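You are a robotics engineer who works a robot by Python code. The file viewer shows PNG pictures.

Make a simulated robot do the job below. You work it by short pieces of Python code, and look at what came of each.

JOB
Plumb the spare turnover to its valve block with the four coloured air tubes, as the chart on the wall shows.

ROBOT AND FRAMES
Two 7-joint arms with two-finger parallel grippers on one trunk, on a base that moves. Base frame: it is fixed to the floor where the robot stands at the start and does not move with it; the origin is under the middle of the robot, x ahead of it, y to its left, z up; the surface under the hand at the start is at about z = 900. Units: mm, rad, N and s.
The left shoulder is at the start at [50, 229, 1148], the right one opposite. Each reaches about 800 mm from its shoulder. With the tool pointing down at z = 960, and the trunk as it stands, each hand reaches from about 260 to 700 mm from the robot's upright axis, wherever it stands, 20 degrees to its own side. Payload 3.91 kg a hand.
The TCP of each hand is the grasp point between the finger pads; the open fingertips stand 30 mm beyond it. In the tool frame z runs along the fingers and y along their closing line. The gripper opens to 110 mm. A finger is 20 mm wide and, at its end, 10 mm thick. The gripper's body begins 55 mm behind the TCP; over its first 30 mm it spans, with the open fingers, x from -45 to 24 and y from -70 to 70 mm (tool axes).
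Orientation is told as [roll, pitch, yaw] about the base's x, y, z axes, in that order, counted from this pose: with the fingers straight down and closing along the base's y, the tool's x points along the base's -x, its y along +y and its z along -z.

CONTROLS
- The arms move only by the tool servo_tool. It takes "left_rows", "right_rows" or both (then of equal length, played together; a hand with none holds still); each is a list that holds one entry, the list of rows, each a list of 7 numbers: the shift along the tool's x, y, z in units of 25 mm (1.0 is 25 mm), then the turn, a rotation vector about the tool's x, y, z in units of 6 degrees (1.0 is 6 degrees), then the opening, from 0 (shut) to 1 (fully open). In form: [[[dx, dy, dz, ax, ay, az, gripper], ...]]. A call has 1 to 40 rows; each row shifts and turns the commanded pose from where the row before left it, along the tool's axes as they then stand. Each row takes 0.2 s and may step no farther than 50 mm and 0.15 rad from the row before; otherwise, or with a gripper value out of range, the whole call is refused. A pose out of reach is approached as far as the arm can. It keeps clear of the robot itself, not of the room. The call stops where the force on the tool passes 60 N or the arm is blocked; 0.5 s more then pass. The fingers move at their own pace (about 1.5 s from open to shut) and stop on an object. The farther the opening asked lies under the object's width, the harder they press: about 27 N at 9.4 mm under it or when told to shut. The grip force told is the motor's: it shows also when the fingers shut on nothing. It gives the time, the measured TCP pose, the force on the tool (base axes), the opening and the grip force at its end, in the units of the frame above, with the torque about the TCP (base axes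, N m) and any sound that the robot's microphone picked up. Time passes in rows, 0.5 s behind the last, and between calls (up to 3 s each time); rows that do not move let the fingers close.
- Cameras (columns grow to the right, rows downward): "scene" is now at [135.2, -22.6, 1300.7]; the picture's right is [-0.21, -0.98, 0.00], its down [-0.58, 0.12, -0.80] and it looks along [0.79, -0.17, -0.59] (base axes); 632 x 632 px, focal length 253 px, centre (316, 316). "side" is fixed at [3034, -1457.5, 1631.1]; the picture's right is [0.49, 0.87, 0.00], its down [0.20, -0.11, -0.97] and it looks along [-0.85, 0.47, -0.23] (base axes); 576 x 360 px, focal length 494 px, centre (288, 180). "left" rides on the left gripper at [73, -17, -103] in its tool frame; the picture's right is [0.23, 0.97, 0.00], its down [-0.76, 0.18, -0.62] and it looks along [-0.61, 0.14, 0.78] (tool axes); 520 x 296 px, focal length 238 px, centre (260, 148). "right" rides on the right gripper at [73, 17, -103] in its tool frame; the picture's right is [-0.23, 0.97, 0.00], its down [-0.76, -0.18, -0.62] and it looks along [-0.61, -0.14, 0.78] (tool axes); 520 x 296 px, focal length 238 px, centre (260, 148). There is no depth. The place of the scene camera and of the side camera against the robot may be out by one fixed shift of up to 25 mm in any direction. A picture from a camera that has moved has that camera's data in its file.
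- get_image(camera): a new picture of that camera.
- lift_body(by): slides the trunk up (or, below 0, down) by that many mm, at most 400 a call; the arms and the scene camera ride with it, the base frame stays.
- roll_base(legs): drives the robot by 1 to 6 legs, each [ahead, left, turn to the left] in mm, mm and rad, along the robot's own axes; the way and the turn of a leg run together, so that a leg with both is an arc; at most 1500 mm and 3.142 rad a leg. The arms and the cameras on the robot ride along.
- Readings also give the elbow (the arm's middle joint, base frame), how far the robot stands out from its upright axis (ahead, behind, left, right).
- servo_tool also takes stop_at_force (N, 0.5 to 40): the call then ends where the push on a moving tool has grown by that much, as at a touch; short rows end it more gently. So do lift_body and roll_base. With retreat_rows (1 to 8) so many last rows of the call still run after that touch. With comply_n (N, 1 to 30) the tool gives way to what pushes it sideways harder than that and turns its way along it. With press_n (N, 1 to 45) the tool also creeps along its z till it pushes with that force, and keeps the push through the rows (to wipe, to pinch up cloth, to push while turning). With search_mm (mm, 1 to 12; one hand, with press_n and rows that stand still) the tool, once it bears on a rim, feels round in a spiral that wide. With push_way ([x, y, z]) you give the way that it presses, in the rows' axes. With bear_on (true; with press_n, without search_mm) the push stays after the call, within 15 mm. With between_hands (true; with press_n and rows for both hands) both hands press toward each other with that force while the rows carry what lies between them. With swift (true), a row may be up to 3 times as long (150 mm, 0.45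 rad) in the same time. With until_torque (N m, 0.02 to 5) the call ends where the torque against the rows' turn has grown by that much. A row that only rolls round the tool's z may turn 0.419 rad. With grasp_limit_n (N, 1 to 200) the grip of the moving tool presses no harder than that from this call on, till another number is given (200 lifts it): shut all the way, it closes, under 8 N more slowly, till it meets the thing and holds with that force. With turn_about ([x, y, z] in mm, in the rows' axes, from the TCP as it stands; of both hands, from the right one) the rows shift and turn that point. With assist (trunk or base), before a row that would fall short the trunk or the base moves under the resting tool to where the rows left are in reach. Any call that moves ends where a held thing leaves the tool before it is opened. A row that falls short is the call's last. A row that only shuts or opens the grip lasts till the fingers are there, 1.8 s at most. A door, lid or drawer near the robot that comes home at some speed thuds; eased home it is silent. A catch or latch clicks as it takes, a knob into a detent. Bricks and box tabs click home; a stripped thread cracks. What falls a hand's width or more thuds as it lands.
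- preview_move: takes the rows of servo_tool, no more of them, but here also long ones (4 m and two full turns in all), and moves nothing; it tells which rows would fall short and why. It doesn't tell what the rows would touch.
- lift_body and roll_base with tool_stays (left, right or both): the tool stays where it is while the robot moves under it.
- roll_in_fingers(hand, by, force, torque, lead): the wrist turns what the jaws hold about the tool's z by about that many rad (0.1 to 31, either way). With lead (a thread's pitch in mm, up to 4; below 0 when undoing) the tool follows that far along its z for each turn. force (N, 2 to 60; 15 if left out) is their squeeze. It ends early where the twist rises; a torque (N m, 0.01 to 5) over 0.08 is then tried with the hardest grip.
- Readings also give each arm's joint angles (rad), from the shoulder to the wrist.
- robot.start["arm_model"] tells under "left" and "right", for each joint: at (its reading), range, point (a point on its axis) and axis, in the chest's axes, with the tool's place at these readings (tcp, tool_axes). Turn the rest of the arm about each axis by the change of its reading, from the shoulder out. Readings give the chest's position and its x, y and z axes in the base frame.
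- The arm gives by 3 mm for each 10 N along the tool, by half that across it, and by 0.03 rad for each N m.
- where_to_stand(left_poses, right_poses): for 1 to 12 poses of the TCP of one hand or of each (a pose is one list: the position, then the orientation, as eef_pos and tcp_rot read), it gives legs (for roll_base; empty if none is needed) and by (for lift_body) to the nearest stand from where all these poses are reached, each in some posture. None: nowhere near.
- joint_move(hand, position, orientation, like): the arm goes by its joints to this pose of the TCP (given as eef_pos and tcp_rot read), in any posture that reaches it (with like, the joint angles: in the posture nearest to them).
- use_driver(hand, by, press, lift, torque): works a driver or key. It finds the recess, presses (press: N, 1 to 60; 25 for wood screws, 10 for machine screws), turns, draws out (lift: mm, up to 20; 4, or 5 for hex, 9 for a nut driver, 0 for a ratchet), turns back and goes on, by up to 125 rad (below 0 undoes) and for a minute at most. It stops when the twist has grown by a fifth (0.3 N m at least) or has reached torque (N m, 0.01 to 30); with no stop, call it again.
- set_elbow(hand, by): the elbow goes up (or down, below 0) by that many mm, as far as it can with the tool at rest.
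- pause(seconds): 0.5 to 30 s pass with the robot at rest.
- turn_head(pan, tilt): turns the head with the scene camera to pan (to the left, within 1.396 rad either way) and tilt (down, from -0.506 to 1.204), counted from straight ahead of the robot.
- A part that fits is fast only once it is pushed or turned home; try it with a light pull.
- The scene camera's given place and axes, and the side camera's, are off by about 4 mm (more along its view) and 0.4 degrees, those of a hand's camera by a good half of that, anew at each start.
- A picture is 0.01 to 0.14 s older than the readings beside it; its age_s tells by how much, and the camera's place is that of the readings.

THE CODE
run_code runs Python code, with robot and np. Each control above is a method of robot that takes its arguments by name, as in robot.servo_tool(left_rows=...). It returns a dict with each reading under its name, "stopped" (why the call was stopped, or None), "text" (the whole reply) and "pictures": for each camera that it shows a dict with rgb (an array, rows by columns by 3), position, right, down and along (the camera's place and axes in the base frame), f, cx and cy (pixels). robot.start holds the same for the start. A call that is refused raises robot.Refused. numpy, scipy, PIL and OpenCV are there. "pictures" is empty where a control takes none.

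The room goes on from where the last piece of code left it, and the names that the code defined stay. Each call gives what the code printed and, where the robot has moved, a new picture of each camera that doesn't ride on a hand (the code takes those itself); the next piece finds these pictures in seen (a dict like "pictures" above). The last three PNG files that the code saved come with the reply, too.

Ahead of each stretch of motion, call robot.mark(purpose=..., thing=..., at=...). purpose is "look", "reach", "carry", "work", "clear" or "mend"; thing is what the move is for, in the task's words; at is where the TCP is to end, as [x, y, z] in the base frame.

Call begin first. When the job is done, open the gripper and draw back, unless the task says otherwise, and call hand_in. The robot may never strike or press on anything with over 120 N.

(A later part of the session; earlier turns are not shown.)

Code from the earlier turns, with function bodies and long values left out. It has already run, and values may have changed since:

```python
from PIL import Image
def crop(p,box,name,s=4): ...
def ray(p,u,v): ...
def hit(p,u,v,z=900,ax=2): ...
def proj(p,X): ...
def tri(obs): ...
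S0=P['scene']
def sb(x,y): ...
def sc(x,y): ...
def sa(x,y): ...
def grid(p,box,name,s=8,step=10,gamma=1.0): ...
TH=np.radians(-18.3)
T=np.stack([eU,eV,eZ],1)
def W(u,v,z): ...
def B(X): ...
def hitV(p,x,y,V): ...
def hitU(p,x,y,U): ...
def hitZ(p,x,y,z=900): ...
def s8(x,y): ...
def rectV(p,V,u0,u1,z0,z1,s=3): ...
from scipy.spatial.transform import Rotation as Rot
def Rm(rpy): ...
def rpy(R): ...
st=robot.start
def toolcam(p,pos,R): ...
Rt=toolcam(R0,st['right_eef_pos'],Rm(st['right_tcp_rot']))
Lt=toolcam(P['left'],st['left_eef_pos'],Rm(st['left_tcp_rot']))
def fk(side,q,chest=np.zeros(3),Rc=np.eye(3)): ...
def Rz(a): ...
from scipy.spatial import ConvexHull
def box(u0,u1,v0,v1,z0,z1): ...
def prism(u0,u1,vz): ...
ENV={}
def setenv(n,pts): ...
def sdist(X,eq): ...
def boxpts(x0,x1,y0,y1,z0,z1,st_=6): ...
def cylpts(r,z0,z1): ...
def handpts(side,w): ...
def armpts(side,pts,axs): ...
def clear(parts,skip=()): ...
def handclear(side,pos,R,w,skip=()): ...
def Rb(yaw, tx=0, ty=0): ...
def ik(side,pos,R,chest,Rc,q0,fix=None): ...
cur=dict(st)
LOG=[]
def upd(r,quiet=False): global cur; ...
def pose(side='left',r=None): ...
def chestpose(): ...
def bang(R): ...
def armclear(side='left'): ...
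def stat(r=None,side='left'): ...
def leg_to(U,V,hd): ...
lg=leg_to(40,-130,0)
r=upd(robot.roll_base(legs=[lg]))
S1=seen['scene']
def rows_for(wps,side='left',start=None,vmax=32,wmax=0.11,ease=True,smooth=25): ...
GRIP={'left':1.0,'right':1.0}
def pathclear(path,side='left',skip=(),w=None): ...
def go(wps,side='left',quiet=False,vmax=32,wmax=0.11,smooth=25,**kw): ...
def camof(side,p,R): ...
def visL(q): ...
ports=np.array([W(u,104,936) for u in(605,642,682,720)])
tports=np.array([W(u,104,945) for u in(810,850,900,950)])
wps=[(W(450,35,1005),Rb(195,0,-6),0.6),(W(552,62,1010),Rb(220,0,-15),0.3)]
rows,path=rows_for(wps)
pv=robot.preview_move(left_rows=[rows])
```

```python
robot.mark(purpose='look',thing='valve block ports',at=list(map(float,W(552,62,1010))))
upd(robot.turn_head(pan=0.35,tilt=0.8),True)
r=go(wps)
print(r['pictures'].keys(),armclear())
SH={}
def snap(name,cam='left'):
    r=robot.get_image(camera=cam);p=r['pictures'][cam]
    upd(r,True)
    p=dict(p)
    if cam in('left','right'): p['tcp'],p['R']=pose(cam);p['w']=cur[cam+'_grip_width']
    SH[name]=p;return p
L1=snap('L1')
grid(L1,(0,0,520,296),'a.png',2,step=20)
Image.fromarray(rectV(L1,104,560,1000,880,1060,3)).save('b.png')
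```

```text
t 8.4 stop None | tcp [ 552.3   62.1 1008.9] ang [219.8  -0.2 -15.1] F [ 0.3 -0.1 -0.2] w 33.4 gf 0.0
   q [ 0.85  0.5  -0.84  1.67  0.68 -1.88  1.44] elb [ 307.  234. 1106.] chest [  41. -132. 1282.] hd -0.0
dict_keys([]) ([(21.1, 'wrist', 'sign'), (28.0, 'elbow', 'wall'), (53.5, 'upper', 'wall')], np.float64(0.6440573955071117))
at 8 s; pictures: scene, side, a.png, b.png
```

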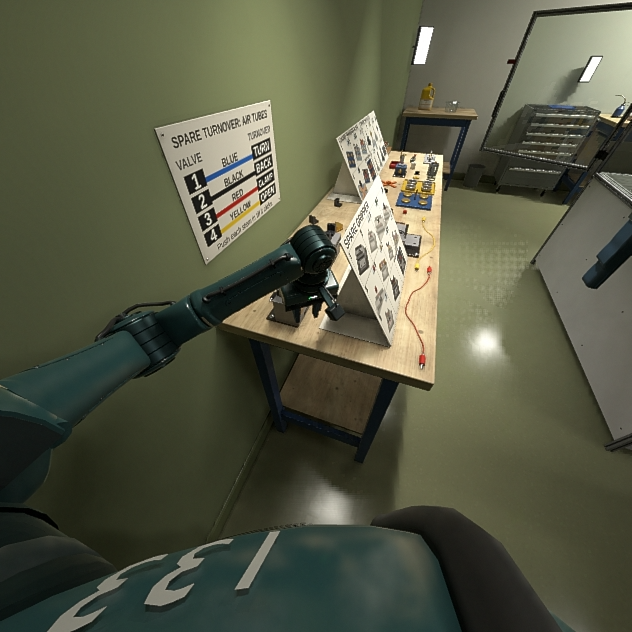

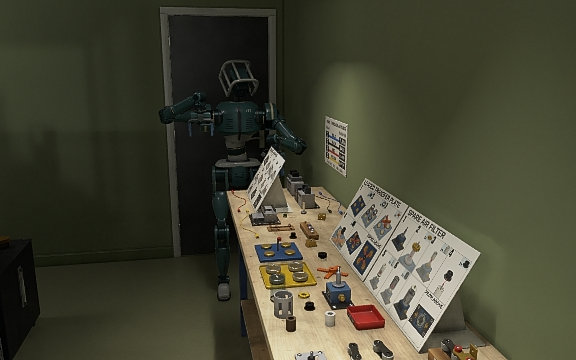

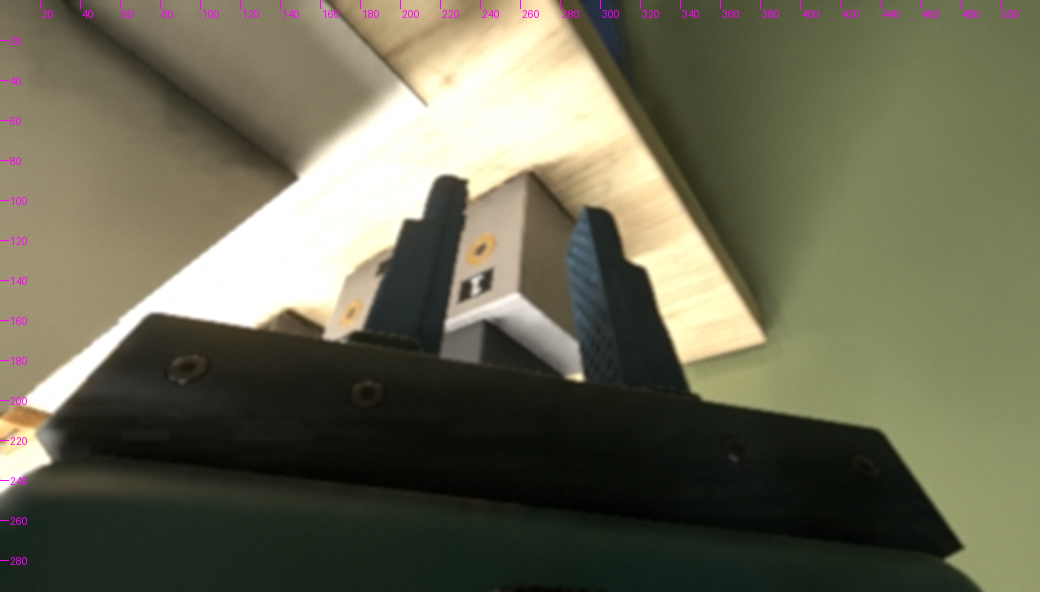

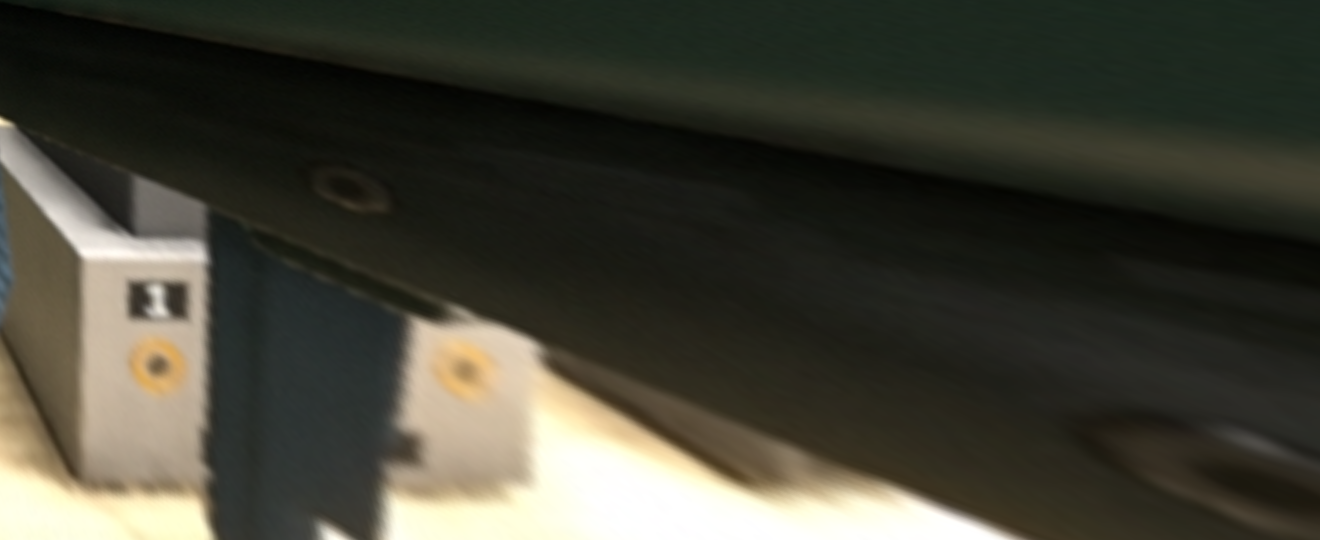

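```python
setenv('vb',box(585,740,102,172,900,982));setenv('valve1',box(598,645,104,166,980,1008));setenv('valve2',box(668,715,104,166,980,1008))
setenv('sol1',box(602,640,111,151,1000,1035));setenv('sol2',box(672,710,111,151,1000,1035))
setenv('tu',box(800,895,102,172,900,993));setenv('tu2',box(895,995,102,172,900,982));setenv('jaws',box(900,985,120,153,980,1016))
def ikpol(pos,R,chest,Rc,q0,j6=-1.86):
    # posture guess: elbow as low as joint 6 lets it
    q,e=ik('left',pos,R,chest,Rc,q0,(2,-0.5))
    if q[5]<j6:
        q,e=ik('left',pos,R,chest,Rc,q,(5,j6))
    return q,e
def report(base,poses):
    chest=W(base[0],base[1],1282);Rc=Rz(TH+np.radians(base[2]));print('BASE',base)
    for nm,pos,R in poses:
        yaw=bang(R)[0]; yaw=yaw-360 if yaw>330 else yaw
        q0=np.array([0.8,0.5,-0.6,1.5,0.7,-1.7,np.radians(yaw-180)+0.4])
        out=[]
        for mode in(0,1):
            q,e=ikpol(pos,R,chest,Rc,q0) if mode==0 else ik('left',pos,R,chest,Rc,q,(2,q[2]-0.45))
            p,Rq,pts,axs=fk('left',q,chest,Rc)
            out.append((round(e,3),B(pts[3]).round().tolist(),clear(armpts('left',pts,axs))[:2]))
            if mode==0: qq=q
        print(' ',nm,qq,out[0],'| wider',out[1][1:])
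tp=np.array([W(u,102,z) for u in(815,850,890,930,965) for z in (938,960)])
looks=[('l2',W(715,68,1005),Rb(200)),('l3',W(850,74,975),Rb(225)),('l4',W(905,78,982),Rb(222))]
for nm,pos,R in looks:
    c=camof('left',pos,R);q=proj(c,tp if nm!='l2' else np.array([W(u,102,z) for u in(612,646,680,715) for z in(938,960)]));print(nm,B(c['position']).round(),q.round().tolist(),handclear('left',pos,R,4)[:4])
far=[('t1',W(820,75,961),Rb(90)),('t4',W(950,75,961),Rb(90)),('B',W(850,245,931),Rb(30)),('Bup',W(830,200,1080),Rb(60))]
near=[('blue',W(690,277,931),Rb(180,-12)),('blueup',W(620,200,1080),Rb(150)),('p1',W(612,75,961),Rb(90)),('p1up',W(612,75,1080),Rb(90)),('p4',W(715,75,961),Rb(90))]
report((275,-165,-12),looks+far)
report((100,-185,-12),near)
report((190,-200,-12),near+far)
```

```text
l2 [ 652.   28. 1108.] [[405.0, -25.0], [426.0, -23.0], [360.0, 29.0], [372.0, 37.0], [324.0, 71.0], [331.0, 84.0], [294.0, 107.0], [298.0, 122.0]] [(14.3, 'cam', 'sign'), (16.6, 'fing', 'valve2'), (19.3, 'fing', 'vb'), (20.2, 'flange', 'sign')]
l3 [ 810.   11. 1078.] [[325.0, 111.0], [333.0, 130.0], [279.0, 134.0], [281.0, 153.0], [234.0, 156.0], [231.0, 176.0], [195.0, 175.0], [189.0, 196.0], [165.0, 190.0], [156.0, 211.0]] [(8.9, 'fing', 'tu'), (11.0, 'cam', 'sign'), (16.3, 'body', 'jaws'), (28.9, 'body', 'g2')]
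l4 [ 861.   17. 1085.] [[405.0, 51.0], [425.0, 64.0], [349.0, 83.0], [360.0, 99.0], [295.0, 114.0], [299.0, 131.0], [250.0, 139.0], [249.0, 158.0], [216.0, 159.0], [211.0, 178.0]] [(4.7, 'fing', 'tu2'), (6.1, 'fing', 'tu'), (13.1, 'cam', 'sign'), (17.9, 'body', 'g2')]
BASE (275, -165, -12)
  l2 [ 0.45  1.02 -0.5   2.03  1.13 -1.8   1.23] (np.float64(0.0), [514.0, 283.0, 1136.0], [(-19.8, 'elbow', 'wall'), (-1.8, 'elbow', 'chart')]) | wider ([528.0, 304.0, 1198.0], [(-31.9, 'elbow', 'wall'), (-2.9, 'elbow', 'chart')])
  l3 [ 0.71  0.68 -0.5   1.4   0.85 -1.81  1.26] (np.float64(0.0), [581.0, 196.0, 1107.0], [(7.2, 'wrist', 'sign'), (22.9, 'elbow', 'sol1')]) | wider ([594.0, 231.0, 1164.0], [(6.8, 'wrist', 'sign'), (29.7, 'elbow', 'chart')])
  l4 [ 0.89  0.56 -0.5   1.07  0.75 -1.77  1.04] (np.float64(0.0), [618.0, 156.0, 1127.0], [(14.9, 'wrist', 'sign'), (22.5, 'elbow', 'sol1')]) | wider ([625.0, 189.0, 1171.0], [(12.0, 'wrist', 'sign'), (35.4, 'fore', 'sign')])
  t1 [ 0.61  0.74 -0.5   1.53  0.89 -1.78 -1.02] (np.float64(0.0), [559.0, 216.0, 1100.0], [(9.4, 'wrist', 'sign'), (25.5, 'elbow', 'sol1')]) | wider ([575.0, 249.0, 1160.0], [(9.6, 'wrist', 'sign'), (12.6, 'elbow', 'chart')])
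  t4 [ 1.07  0.41 -0.5   0.61  0.63 -1.6  -1.43] (np.float64(0.0), [651.0, 105.0, 1159.0], [(16.7, 'wrist', 'sign'), (22.4, 'elbow', 'sign')]) | wider ([655.0, 126.0, 1181.0], [(14.2, 'wrist', 'sign'), (28.7, 'fore', 'sign')])
  B [ 0.65  0.93 -0.5   1.09  1.01 -1.55 -2.52] (np.float64(0.0), [550.0, 258.0, 1138.0], [(-1.6, 'elbow', 'chart'), (3.4, 'elbow', 'wall')]) | wider ([557.0, 276.0, 1180.0], [(-7.4, 'elbow', 'wall'), (-5.9, 'fore', 'wall')])
  Bup [ 0.85  1.08 -0.56  1.45  1.2  -1.86 -1.73] (np.float64(0.0), [552.0, 284.0, 1191.0], [(-21.3, 'elbow', 'wall'), (-8.3, 'fore', 'wall')]) | wider ([548.0, 300.0, 1236.0], [(-29.6, 'elbow', 'wall'), (-23.5, 'fore', 'wall')])
BASE (100, -185, -12)
  blue [ 0.72  0.88 -0.5   0.95  0.76 -1.54  0.02] (np.float64(0.0), [390.0, 224.0, 1139.0], [(36.1, 'elbow', 'wall'), (37.1, 'wrist', 'chart')]) | wider ([395.0, 243.0, 1176.0], [(24.8, 'elbow', 'wall'), (26.2, 'fore', 'wall')])
  blueup [ 0.7   1.23 -0.5   1.58  1.31 -1.8  -0.14] (np.float64(0.0), [341.0, 293.0, 1207.0], [(-26.9, 'elbow', 'wall'), (-16.9, 'fore', 'wall')]) | wider ([338.0, 303.0, 1246.0], [(-30.0, 'elbow', 'wall'), (-26.1, 'fore', 'wall')])
  p1 [ 0.51  0.88 -0.5   1.67  0.99 -1.74 -0.96] (np.float64(0.0), [358.0, 232.0, 1112.0], [(9.6, 'wrist', 'sign'), (29.4, 'elbow', 'wall')]) | wider ([375.0, 258.0, 1173.0], [(9.4, 'wrist', 'sign'), (10.7, 'elbow', 'wall')])
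  p1up [ 0.89  1.05 -0.72  1.77  1.29 -1.86 -0.83] (np.float64(0.0), [386.0, 257.0, 1190.0], [(7.8, 'elbow', 'wall'), (33.8, 'fore', 'wall')]) | wider ([386.0, 271.0, 1241.0], [(0.8, 'elbow', 'wall'), (20.9, 'fore', 'wall')])
  p4 [ 0.81  0.62 -0.5   1.13  0.78 -1.73 -1.25] (np.float64(0.0), [427.0, 155.0, 1116.0], [(12.1, 'wrist', 'sign'), (36.1, 'fore', 'sign')]) | wider ([436.0, 187.0, 1163.0], [(9.8, 'wrist', 'sign'), (37.0, 'fore', 'sign')])
BASE (190, -200, -12)
  blue [ 0.33  1.22 -0.5   1.41  1.06 -1.43  0.26] (np.float64(0.0), [400.0, 284.0, 1179.0], [(-15.6, 'elbow', 'wall'), (-12.7, 'fore', 'wall')]) | wider ([411.0, 290.0, 1215.0], [(-19.1, 'fore', 'wall'), (-14.6, 'elbow', 'wall')])
  blueup [ 0.3   1.78 -0.5   1.92  1.7  -1.32 -0.06] (np.float64(0.0), [350.0, 312.0, 1341.0], [(-35.1, 'elbow', 'wall'), (-33.9, 'fore', 'wall')]) | wider ([345.0, 318.0, 1302.0], [(-35.5, 'elbow', 'wall'), (-35.4, 'fore', 'wall')])
  p1 [ 0.26  1.19 -0.5   2.03  1.14 -1.55 -0.75] (np.float64(0.0), [394.0, 281.0, 1166.0], [(-13.1, 'elbow', 'wall'), (9.4, 'wrist', 'sign')]) | wider ([411.0, 290.0, 1212.0], [(-14.1, 'elbow', 'wall'), (6.6, 'fore', 'wall')])
  p1up [ 0.57  1.31 -0.5   2.13  1.43 -1.76 -0.68] (np.float64(0.0), [410.0, 291.0, 1217.0], [(-21.9, 'elbow', 'wall'), (6.1, 'fore', 'wall')]) | wider ([410.0, 297.0, 1253.0], [(-22.2, 'elbow', 'wall'), (1.1, 'fore', 'wall')])
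  p4 [ 0.54  0.88 -0.5   1.61  0.99 -1.72 -1.02] (np.float64(0.0), [452.0, 217.0, 1116.0], [(9.4, 'wrist', 'sign'), (43.9, 'wrist', 'g1')]) | wider ([467.0, 243.0, 1175.0], [(9.7, 'wrist', 'sign'), (26.2, 'elbow', 'wall')])
  t1 [ 0.86  0.6  -0.5   1.01  0.77 -1.7  -1.33] (np.float64(0.0), [526.0, 134.0, 1126.0], [(13.8, 'wrist', 'sign'), (32.9, 'fore', 'sign')]) | wider ([533.0, 164.0, 1167.0], [(11.2, 'wrist', 'sign'), (33.8, 'fore', 'sign')])
  t4 [ 1.28  0.33 -0.5   0.13  0.57 -1.12 -1.62] (np.float64(0.332), [588.0, 42.0, 1213.0], [(4.0, 'elbow', 'sign'), (6.6, 'fore', 'sign')]) | wider ([588.0, 42.0, 1213.0], [(2.9, 'elbow', 'sign'), (10.0, 'upper', 'sign')])
  B [ 1.19  0.61 -0.5   0.13  0.7  -1.28 -2.96] (np.float64(0.091), [564.0, 127.0, 1200.0], [(33.3, 'wrist', 'chart'), (38.3, 'wrist', 'wall')]) | wider ([564.0, 127.0, 1200.0], [(33.8, 'wrist', 'chart'), (38.8, 'wrist', 'wall')])
  Bup [ 1.13  0.78 -0.5   0.83  0.81 -1.85 -2.12] (np.float64(0.0), [538.0, 177.0, 1201.0], [(76.7, 'upper', 'sign'), (77.9, 'elbow', 'chart')]) | wider ([532.0, 198.0, 1233.0], [(61.2, 'elbow', 'chart'), (66.2, 'elbow', 'wall')])
at 8 s; pictures: none, as the robot has not moved
```

```python
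S2=seen['scene']
def over(p,box_,name,ptsets,s=6,gamma=0.6,step=10):
    from PIL import ImageDraw
    grid(p,box_,name,s,step,gamma);im=Image.open(name);d=ImageDraw.Draw(im)
    for X,col,mode in ptsets:
        q=(proj(p,X)-box_[:2])*s
        if mode=='hull':
            h=ConvexHull(q);v=q[h.vertices];d.line([tuple(a) for a in np.vstack([v,v[:1]])],fill=col,width=1)
        else:
            for a in q: d.ellipse([a[0]-2,a[1]-2,a[0]+2,a[1]+2],outline=col)
    im.save(name)
c,Rc=chestpose();p,Rq,pts,axs=fk('left',cur['left_joint angles'],c,Rc);A=armpts('left',pts,axs);pp,RR=pose()
H={n:X@RR.T+pp for n,X in handpts('left',33).items()}
over(S2,(60,200,400,420),'a.png',[(X,'red','hull') for X in A.values()]+[(X,'yellow','hull') for X in H.values()],s=4)
over(S2,(270,165,420,360),'b.png',[(ENV[n][1]@T.T,'red','hull') for n in('sign','g1')]+[(H['cam'],'yellow','hull'),(A['wrist'],'yellow','hull')],s=6,gamma=1)
over(S1,(110,225,290,430),'c.png',[(ENV[n][1]@T.T,'red','hull') for n in('sign','g1','sol1','sol2','tu')],s=6,gamma=0.8)
```

```text
at 8 s; pictures: a.png, b.png, c.png
```

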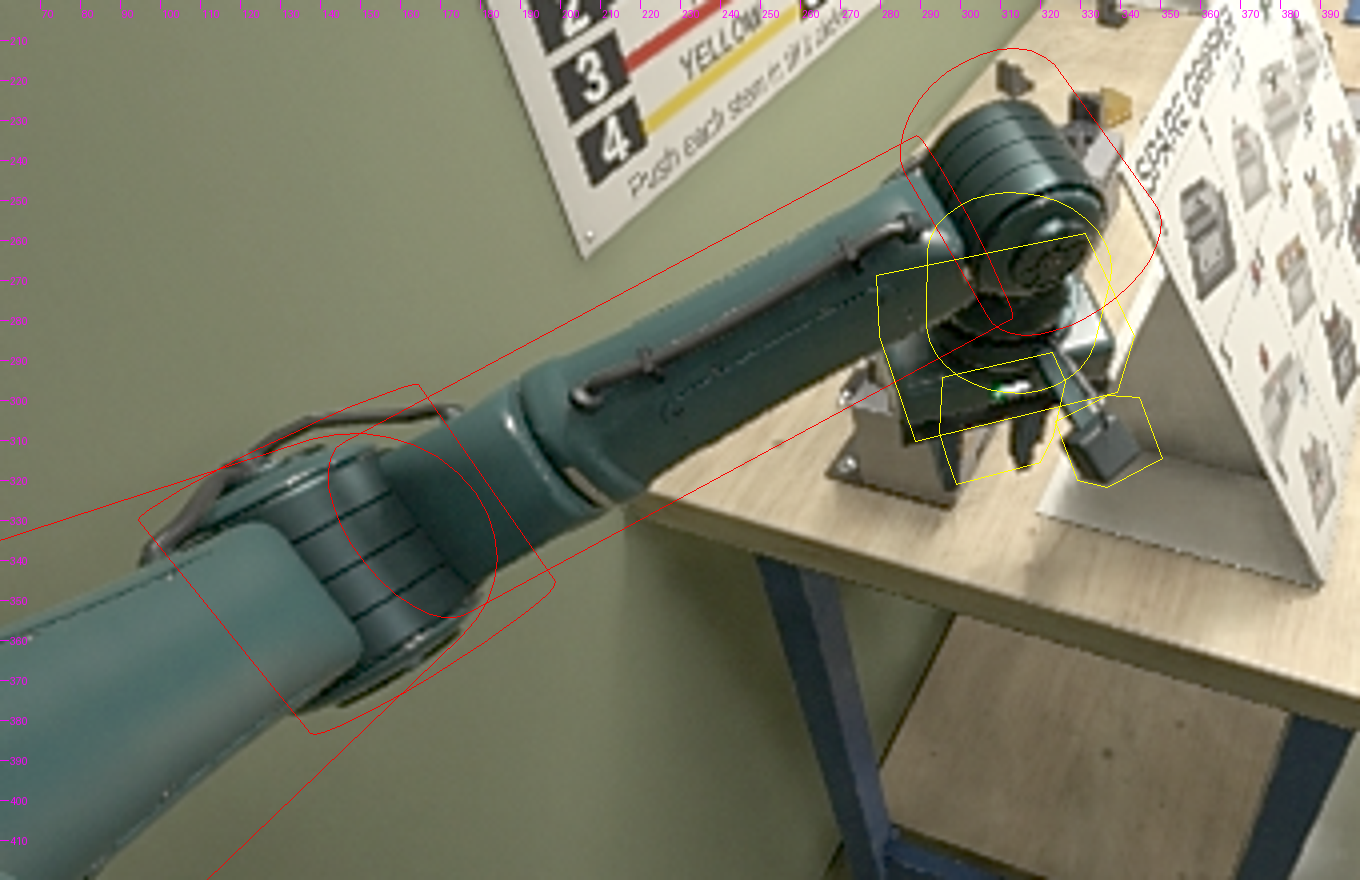

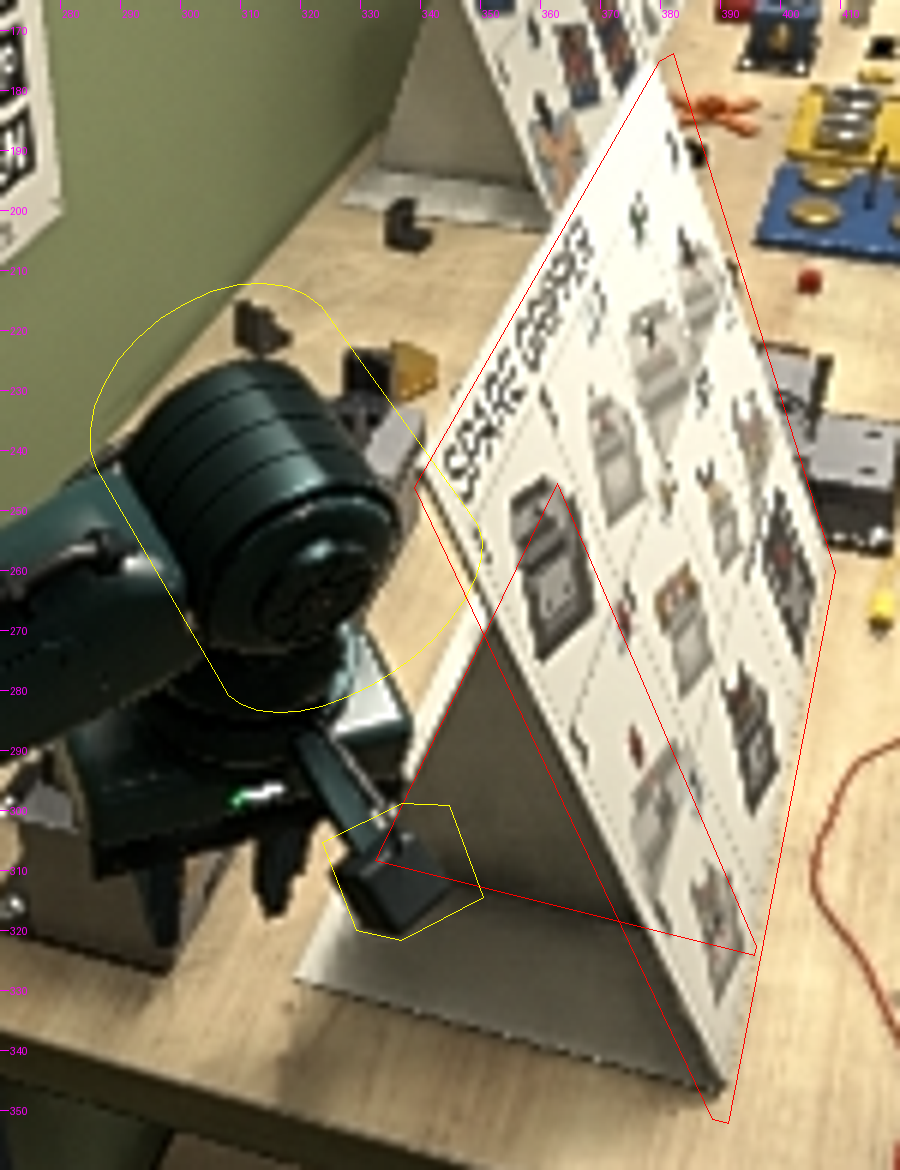

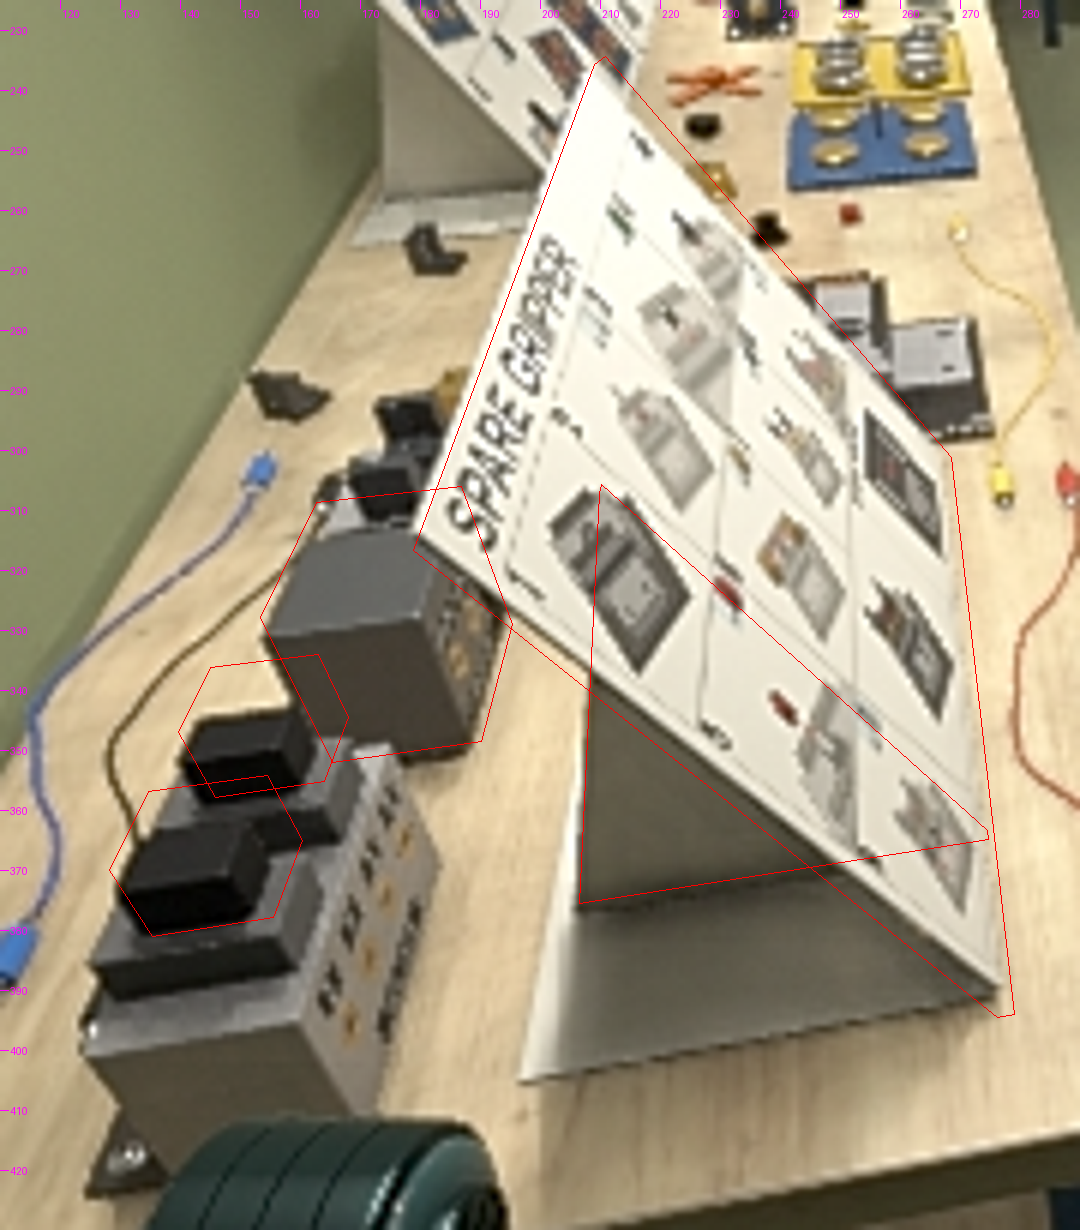

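```python
def handpts(side,w):
    c=Lt if side=='left' else Rt
    cam=boxpts(-13,13,-13,13,-24,3)@np.stack([c['right'],c['down'],c['along']])+np.array([73,-17 if side=='left' else 17,-103])
    h=w/2
    f=np.vstack([boxpts(-10,10,h,h+10,0,30,5),boxpts(-10,10,h,h+15,-55,0)]); f=np.vstack([f,f*[1,-1,1]])
    return dict(fing=f,body=boxpts(-45,24,-56,56,-105,-55),cam=cam,flange=cylpts(37,-150,-105))
def armpts(side,pts,axs):
    def seg(p,q,r):
        a=(q-p);L=np.linalg.norm(a);a=a/L;b=np.cross(a,[0.1,0.2,1]);b/=np.linalg.norm(b);c=np.cross(a,b)
        return cylpts(r,0,L)@np.stack([b,c,a])+p
    d=-axs[4] if (pts[5]-pts[4])@axs[4]<0 else axs[4]
    return dict(wrist=seg(pts[5]-axs[5]*36,pts[5]+axs[5]*36,32),fore=seg(pts[5]-d*270,pts[5]-d*30,37),elbow=seg(pts[3]-axs[3]*42,pts[3]+axs[3]*42,42),upper=seg(pts[1],pts[3],42))
setenv('sign',prism(590,1015,[(-146,900),(-139,900),(11,1166),(5,1170)]))
print(armclear())
for base in [(115,-195,0),(85,-195,0)]:
    report(base,[('now',W(552,62,1009),Rb(220,0,-15)),('m1',W(600,110,1075),Rb(195,0,-15)),('m2',W(650,215,1060),Rb(180,0,-5)),('blk',W(670,228,931),Rb(180,5)),('up',W(680,215,1075),Rb(160)),('p2up',W(660,75,1075),Rb(100)),('p2',W(646,70,961),Rb(90))])
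```

```text
([(31.3, 'wrist', 'sign'), (38.0, 'elbow', 'wall'), (58.9, 'upper', 'wall')], np.float64(0.6440573955071117))
BASE (115, -195, 0)
  now [ 0.68  0.8  -0.77  2.01  0.79 -1.86  1.51] (np.float64(0.0), [319.0, 246.0, 1115.0], [(26.0, 'elbow', 'wall'), (30.0, 'wrist', 'sign')]) | wider ([338.0, 274.0, 1187.0], [(5.8, 'elbow', 'wall'), (28.1, 'wrist', 'sign')])
  m1 [ 0.76  0.82 -0.55  1.88  0.91 -1.86  0.86] (np.float64(0.0), [328.0, 254.0, 1135.0], [(16.5, 'elbow', 'wall'), (45.5, 'upper', 'wall')]) | wider ([326.0, 288.0, 1205.0], [(-11.1, 'elbow', 'wall'), (16.9, 'upper', 'wall')])
  m2 [ 0.89  0.79 -0.5   1.34  0.94 -1.84  0.17] (np.float64(0.0), [350.0, 248.0, 1154.0], [(21.6, 'elbow', 'wall'), (33.7, 'fore', 'wall')]) | wider ([342.0, 278.0, 1207.0], [(-2.2, 'elbow', 'wall'), (5.7, 'fore', 'wall')])
  blk [ 0.86  0.62 -0.5   0.87  0.86 -1.6  -0.08] (np.float64(0.0), [372.0, 207.0, 1127.0], [(40.0, 'wrist', 'chart'), (45.0, 'fore', 'chart')]) | wider ([373.0, 232.0, 1162.0], [(39.6, 'fore', 'chart'), (40.8, 'wrist', 'chart')])
  up [ 1.12  0.72 -0.69  1.06  0.98 -1.86 -0.25] (np.float64(0.0), [389.0, 229.0, 1190.0], [(41.9, 'elbow', 'wall'), (50.5, 'fore', 'wall')]) | wider ([383.0, 250.0, 1234.0], [(26.9, 'elbow', 'wall'), (29.1, 'fore', 'wall')])
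  p2up [ 1.14  0.65 -0.91  1.37  1.15 -1.86 -0.85] (np.float64(0.0), [403.0, 210.0, 1187.0], [(62.0, 'elbow', 'wall'), (72.7, 'wrist', 'sign')]) | wider ([403.0, 230.0, 1247.0], [(50.9, 'elbow', 'wall'), (66.1, 'upper', 'wall')])
  p2 [ 0.73  0.45 -0.5   1.36  0.68 -1.85 -1.22] (np.float64(0.0), [367.0, 159.0, 1082.0], [(12.4, 'wrist', 'sign'), (38.1, 'fore', 'sign')]) | wider ([379.0, 208.0, 1139.0], [(12.0, 'wrist', 'sign'), (40.7, 'fore', 'sign')])
BASE (85, -195, 0)
  now [ 0.72  0.72 -0.75  1.89  0.75 -1.86  1.43] (np.float64(0.0), [304.0, 229.0, 1110.0], [(31.9, 'wrist', 'sign'), (41.9, 'elbow', 'wall')]) | wider ([322.0, 261.0, 1182.0], [(17.3, 'elbow', 'wall'), (28.4, 'wrist', 'sign')])
  m1 [ 0.81  0.74 -0.56  1.74  0.85 -1.86  0.78] (np.float64(0.0), [318.0, 236.0, 1132.0], [(34.4, 'elbow', 'wall'), (61.5, 'upper', 'wall')]) | wider ([316.0, 273.0, 1201.0], [(2.6, 'elbow', 'wall'), (28.9, 'upper', 'wall')])
  m2 [ 0.97  0.7  -0.5   1.17  0.85 -1.83  0.09] (np.float64(0.0), [347.0, 226.0, 1160.0], [(43.9, 'elbow', 'wall'), (54.3, 'fore', 'wall')]) | wider ([339.0, 256.0, 1207.0], [(17.9, 'elbow', 'wall'), (24.4, 'fore', 'wall')])
  blk [ 1.02  0.51 -0.5   0.56  0.77 -1.53 -0.19] (np.float64(0.0), [379.0, 176.0, 1152.0], [(37.6, 'wrist', 'chart'), (42.6, 'wrist', 'wall')]) | wider ([378.0, 193.0, 1173.0], [(39.0, 'wrist', 'chart'), (44.0, 'wrist', 'wall')])
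  up [ 1.17  0.56 -0.53  0.83  0.74 -1.86 -0.39] (np.float64(0.0), [389.0, 189.0, 1194.0], [(71.7, 'wrist', 'chart'), (73.2, 'fore', 'chart')]) | wider ([382.0, 214.0, 1227.0], [(58.6, 'elbow', 'wall'), (60.6, 'fore', 'chart')])
  p2up [ 1.17  0.55 -0.87  1.2   1.06 -1.86 -0.95] (np.float64(0.0), [390.0, 184.0, 1189.0], [(72.2, 'wrist', 'sign'), (79.7, 'fore', 'sign')]) | wider ([390.0, 206.0, 1243.0], [(72.5, 'wrist', 'sign'), (73.1, 'elbow', 'wall')])
  p2 [ 0.82  0.38 -0.5   1.18  0.63 -1.81 -1.29] (np.float64(0.0), [359.0, 141.0, 1095.0], [(13.2, 'wrist', 'sign'), (34.8, 'fore', 'sign')]) | wider ([368.0, 186.0, 1144.0], [(12.4, 'wrist', 'sign'), (37.3, 'fore', 'sign')])
at 8 s; pictures: none, as the robot has not moved
```

```python
robot.mark(purpose='reach',thing='black air tube',at=list(map(float,W(670,228,931))))
r=upd(robot.roll_base(legs=[leg_to(95,-190,0)],tool_stays='left'));print(armclear())
wps=[(W(575,75,1062),Rb(212,0,-12),0.45),(W(640,105,1072),Rb(200,0,-8),0.55)]
rows,path=rows_for(wps);print(pathclear(path))
r=go(wps);print(armclear())
L2=snap('L2');grid(L2,(0,0,520,296),'a.png',2,step=20)
```

```text
t 10.7 stop None | tcp [ 554.2   62.2 1010.5] ang [219.7  -0.2 -15. ] F [-0.1 -0.3  0.3] w 33.4 gf 0.1
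   q [ 0.71  0.73 -0.77  1.93  0.76 -1.87  1.46] elb [ 311.  236. 1112.] chest [  94. -189. 1283.] hd -0.0
([(31.1, 'wrist', 'sign'), (34.2, 'elbow', 'wall'), (59.8, 'upper', 'wall')], np.float64(2.2171842976581653))
[(2.8, ('fing', 'sol1'), 3), (6.1, ('body', 'sign'), 2), (16.9, ('flange', 'sign'), 2), (24.1, ('fing', 'valve1'), 2), (24.7, ('fing', 'vb'), 0)]
t 12.7 stop None | tcp [ 639.1  104.2 1071.5] ang [200.2  -0.3  -8. ] F [-0.1 -0.  -0.5] w 61.1 gf 0.0
   q [ 1.05  0.72 -0.83  1.5   1.02 -1.8   0.89] elb [ 363.  234. 1174.] chest [  94. -189. 1283.] hd -0.0
([(37.8, 'elbow', 'wall'), (62.5, 'upper', 'wall'), (64.7, 'fore', 'wall')], np.float64(1.042130101793633))
at 13 s; pictures: scene, side, a.png
```

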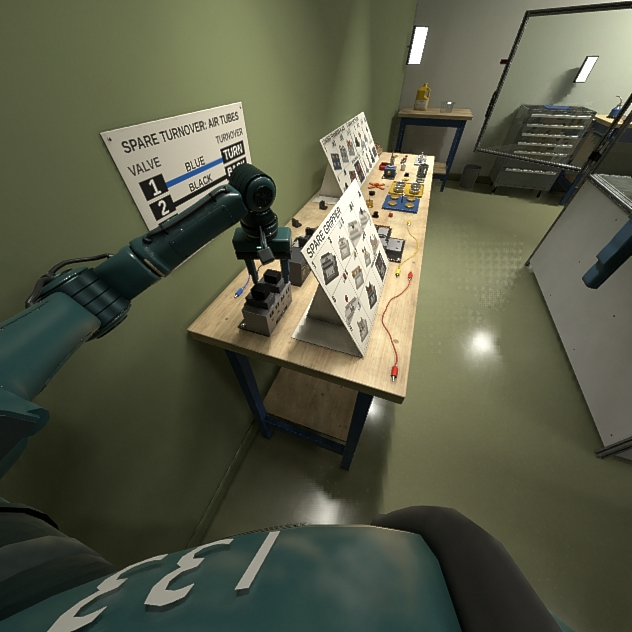

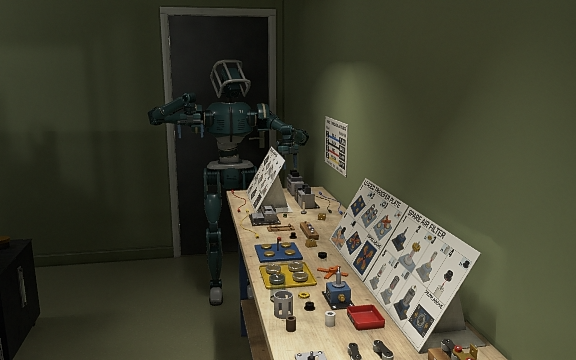

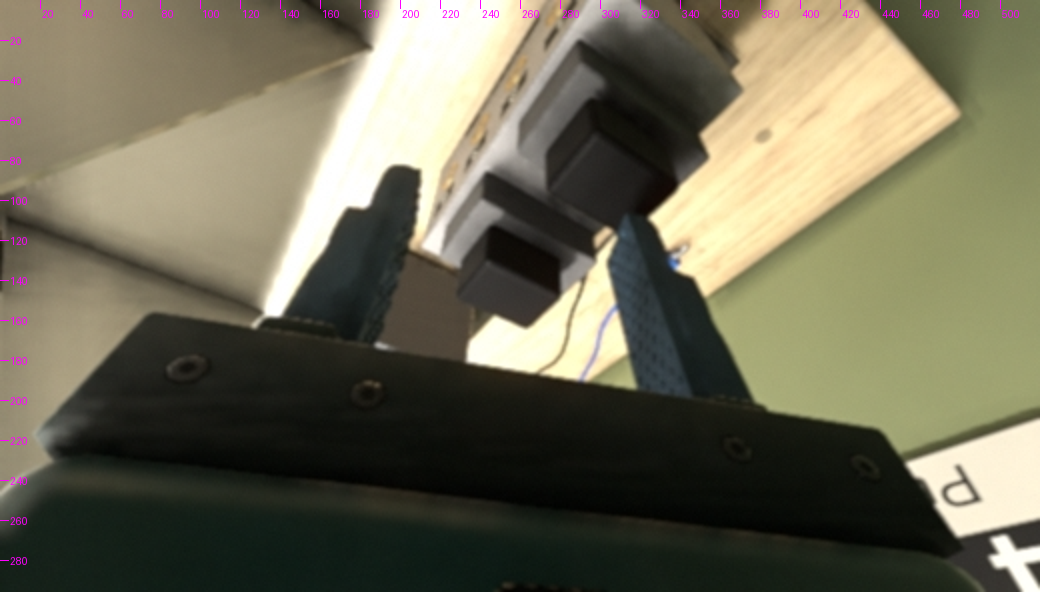

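```python
def sgo(wps,minc=5,skip=(),side='left',**kw):
    rows,path=rows_for(wps,side,vmax=kw.get('vmax',32),wmax=kw.get('wmax',0.11),smooth=kw.get('smooth',25))
    pc=pathclear(path,side,skip);print('rows',len(rows),'clear',pc[:4])
    if pc[0][0]<minc: raise RuntimeError('too close')
    r=go(wps,side,**kw);print('   arm',armclear(side)[0]);return r
print(hitZ(S0,*sb(288,690),908),hitZ(S0,*sb(280,711),908))
wps=[(W(648,150,1082),Rb(190,0,-6),0.5),(W(655,228,1075),Rb(180,2,-3),0.42),(W(660,230,985),Rb(180,4),0.4)]
r=sgo(wps)
L3=snap('L3');grid(L3,(0,0,520,296),'a.png',2,step=20)
```

```text
[663.9  223.97 908.  ] [640.57 222.58 908.  ]
rows 9 clear [(7.6, ('fing', 'sol1'), 0), (13.9, ('fing', 'sol2'), 3), (20.7, ('fing', 'vb'), 7), (25.7, ('fing', 'valve1'), 6)]
t 15.1 stop None | tcp [660.7 230.9 984.9] ang [179.7   4.   -0.2] F [ 0.8 -0.2 -0.1] w 44.0 gf 0.1
   q [ 1.05  0.74 -0.86  0.92  1.14 -1.59  0.03] elb [ 361.  234. 1174.] chest [  95. -189. 1284.] hd -0.0
   arm [(34.2, 'elbow', 'wall'), (37.3, 'fore', 'chart'), (37.7, 'fore', 'wall')]
at 15 s; pictures: scene, side, a.png
```

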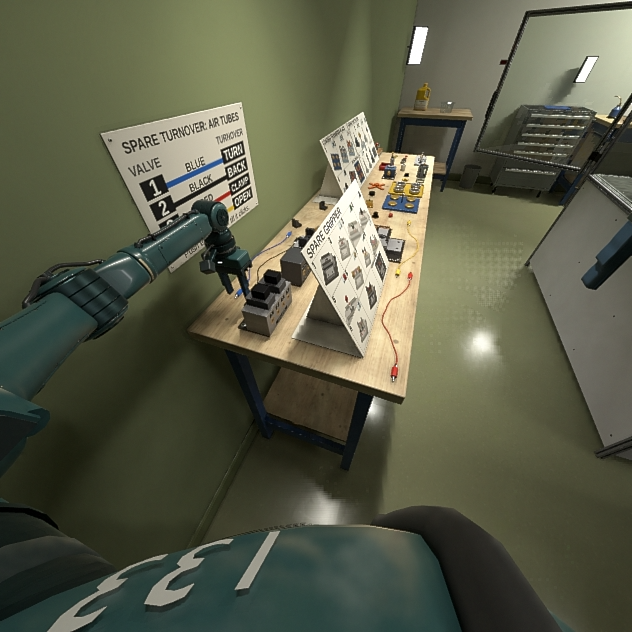

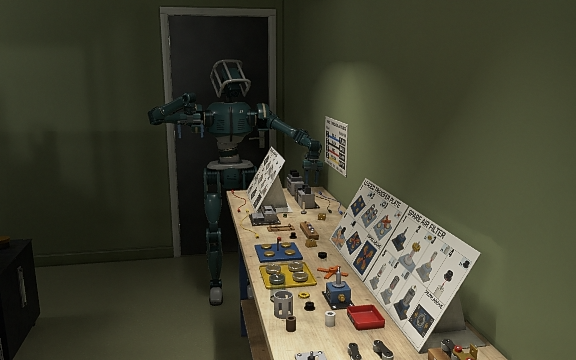

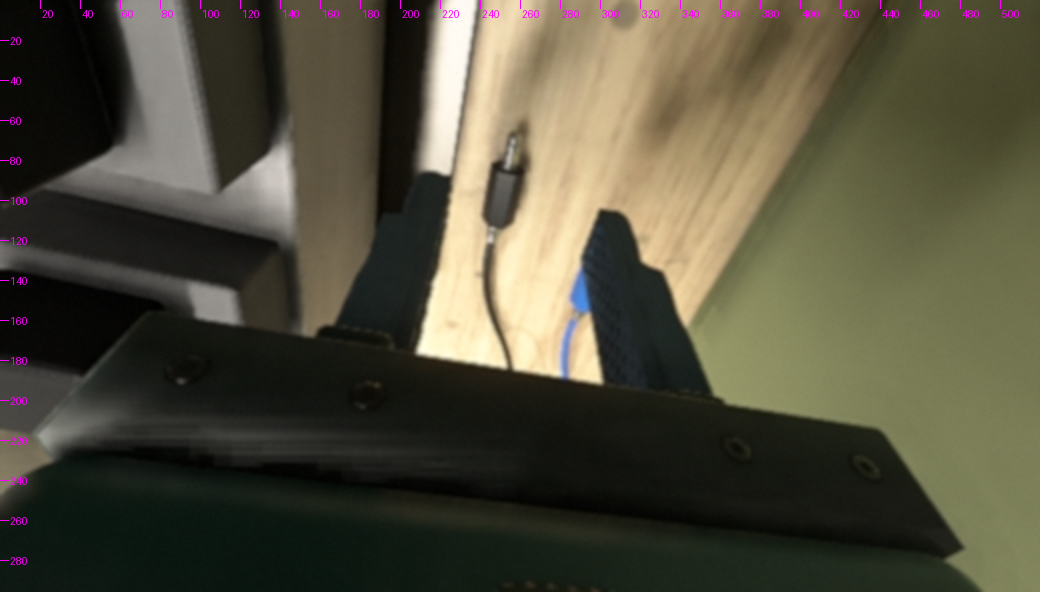

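```python
grid(L3,(180,50,340,170),'a.png',8,gamma=0.7)
grid(L2,(195,0,385,170),'b.png',7,gamma=0.6)
grid(L1,(160,75,330,195),'c.png',8,gamma=0.8)
for p in(L1,L2,L3):
    t=toolcam(p,p['tcp'],p['R']);print(t['position'],t['along'].round(4).tolist(),t['right'].round(4).tolist(),p['w'])
```

```text
[  73.04  -16.11 -103.82] [-0.6074, 0.1391, 0.7821] [0.2241, 0.9745, 0.0007] 33.4
[  72.85  -16.95 -102.45] [-0.6075, 0.1412, 0.7816] [0.2277, 0.9738, 0.0011] 61.1
[  73.24  -18.31 -101.4 ] [-0.6078, 0.139, 0.7818] [0.2254, 0.9742, 0.002] 44.0
at 15 s; pictures: a.png, b.png, c.png
```

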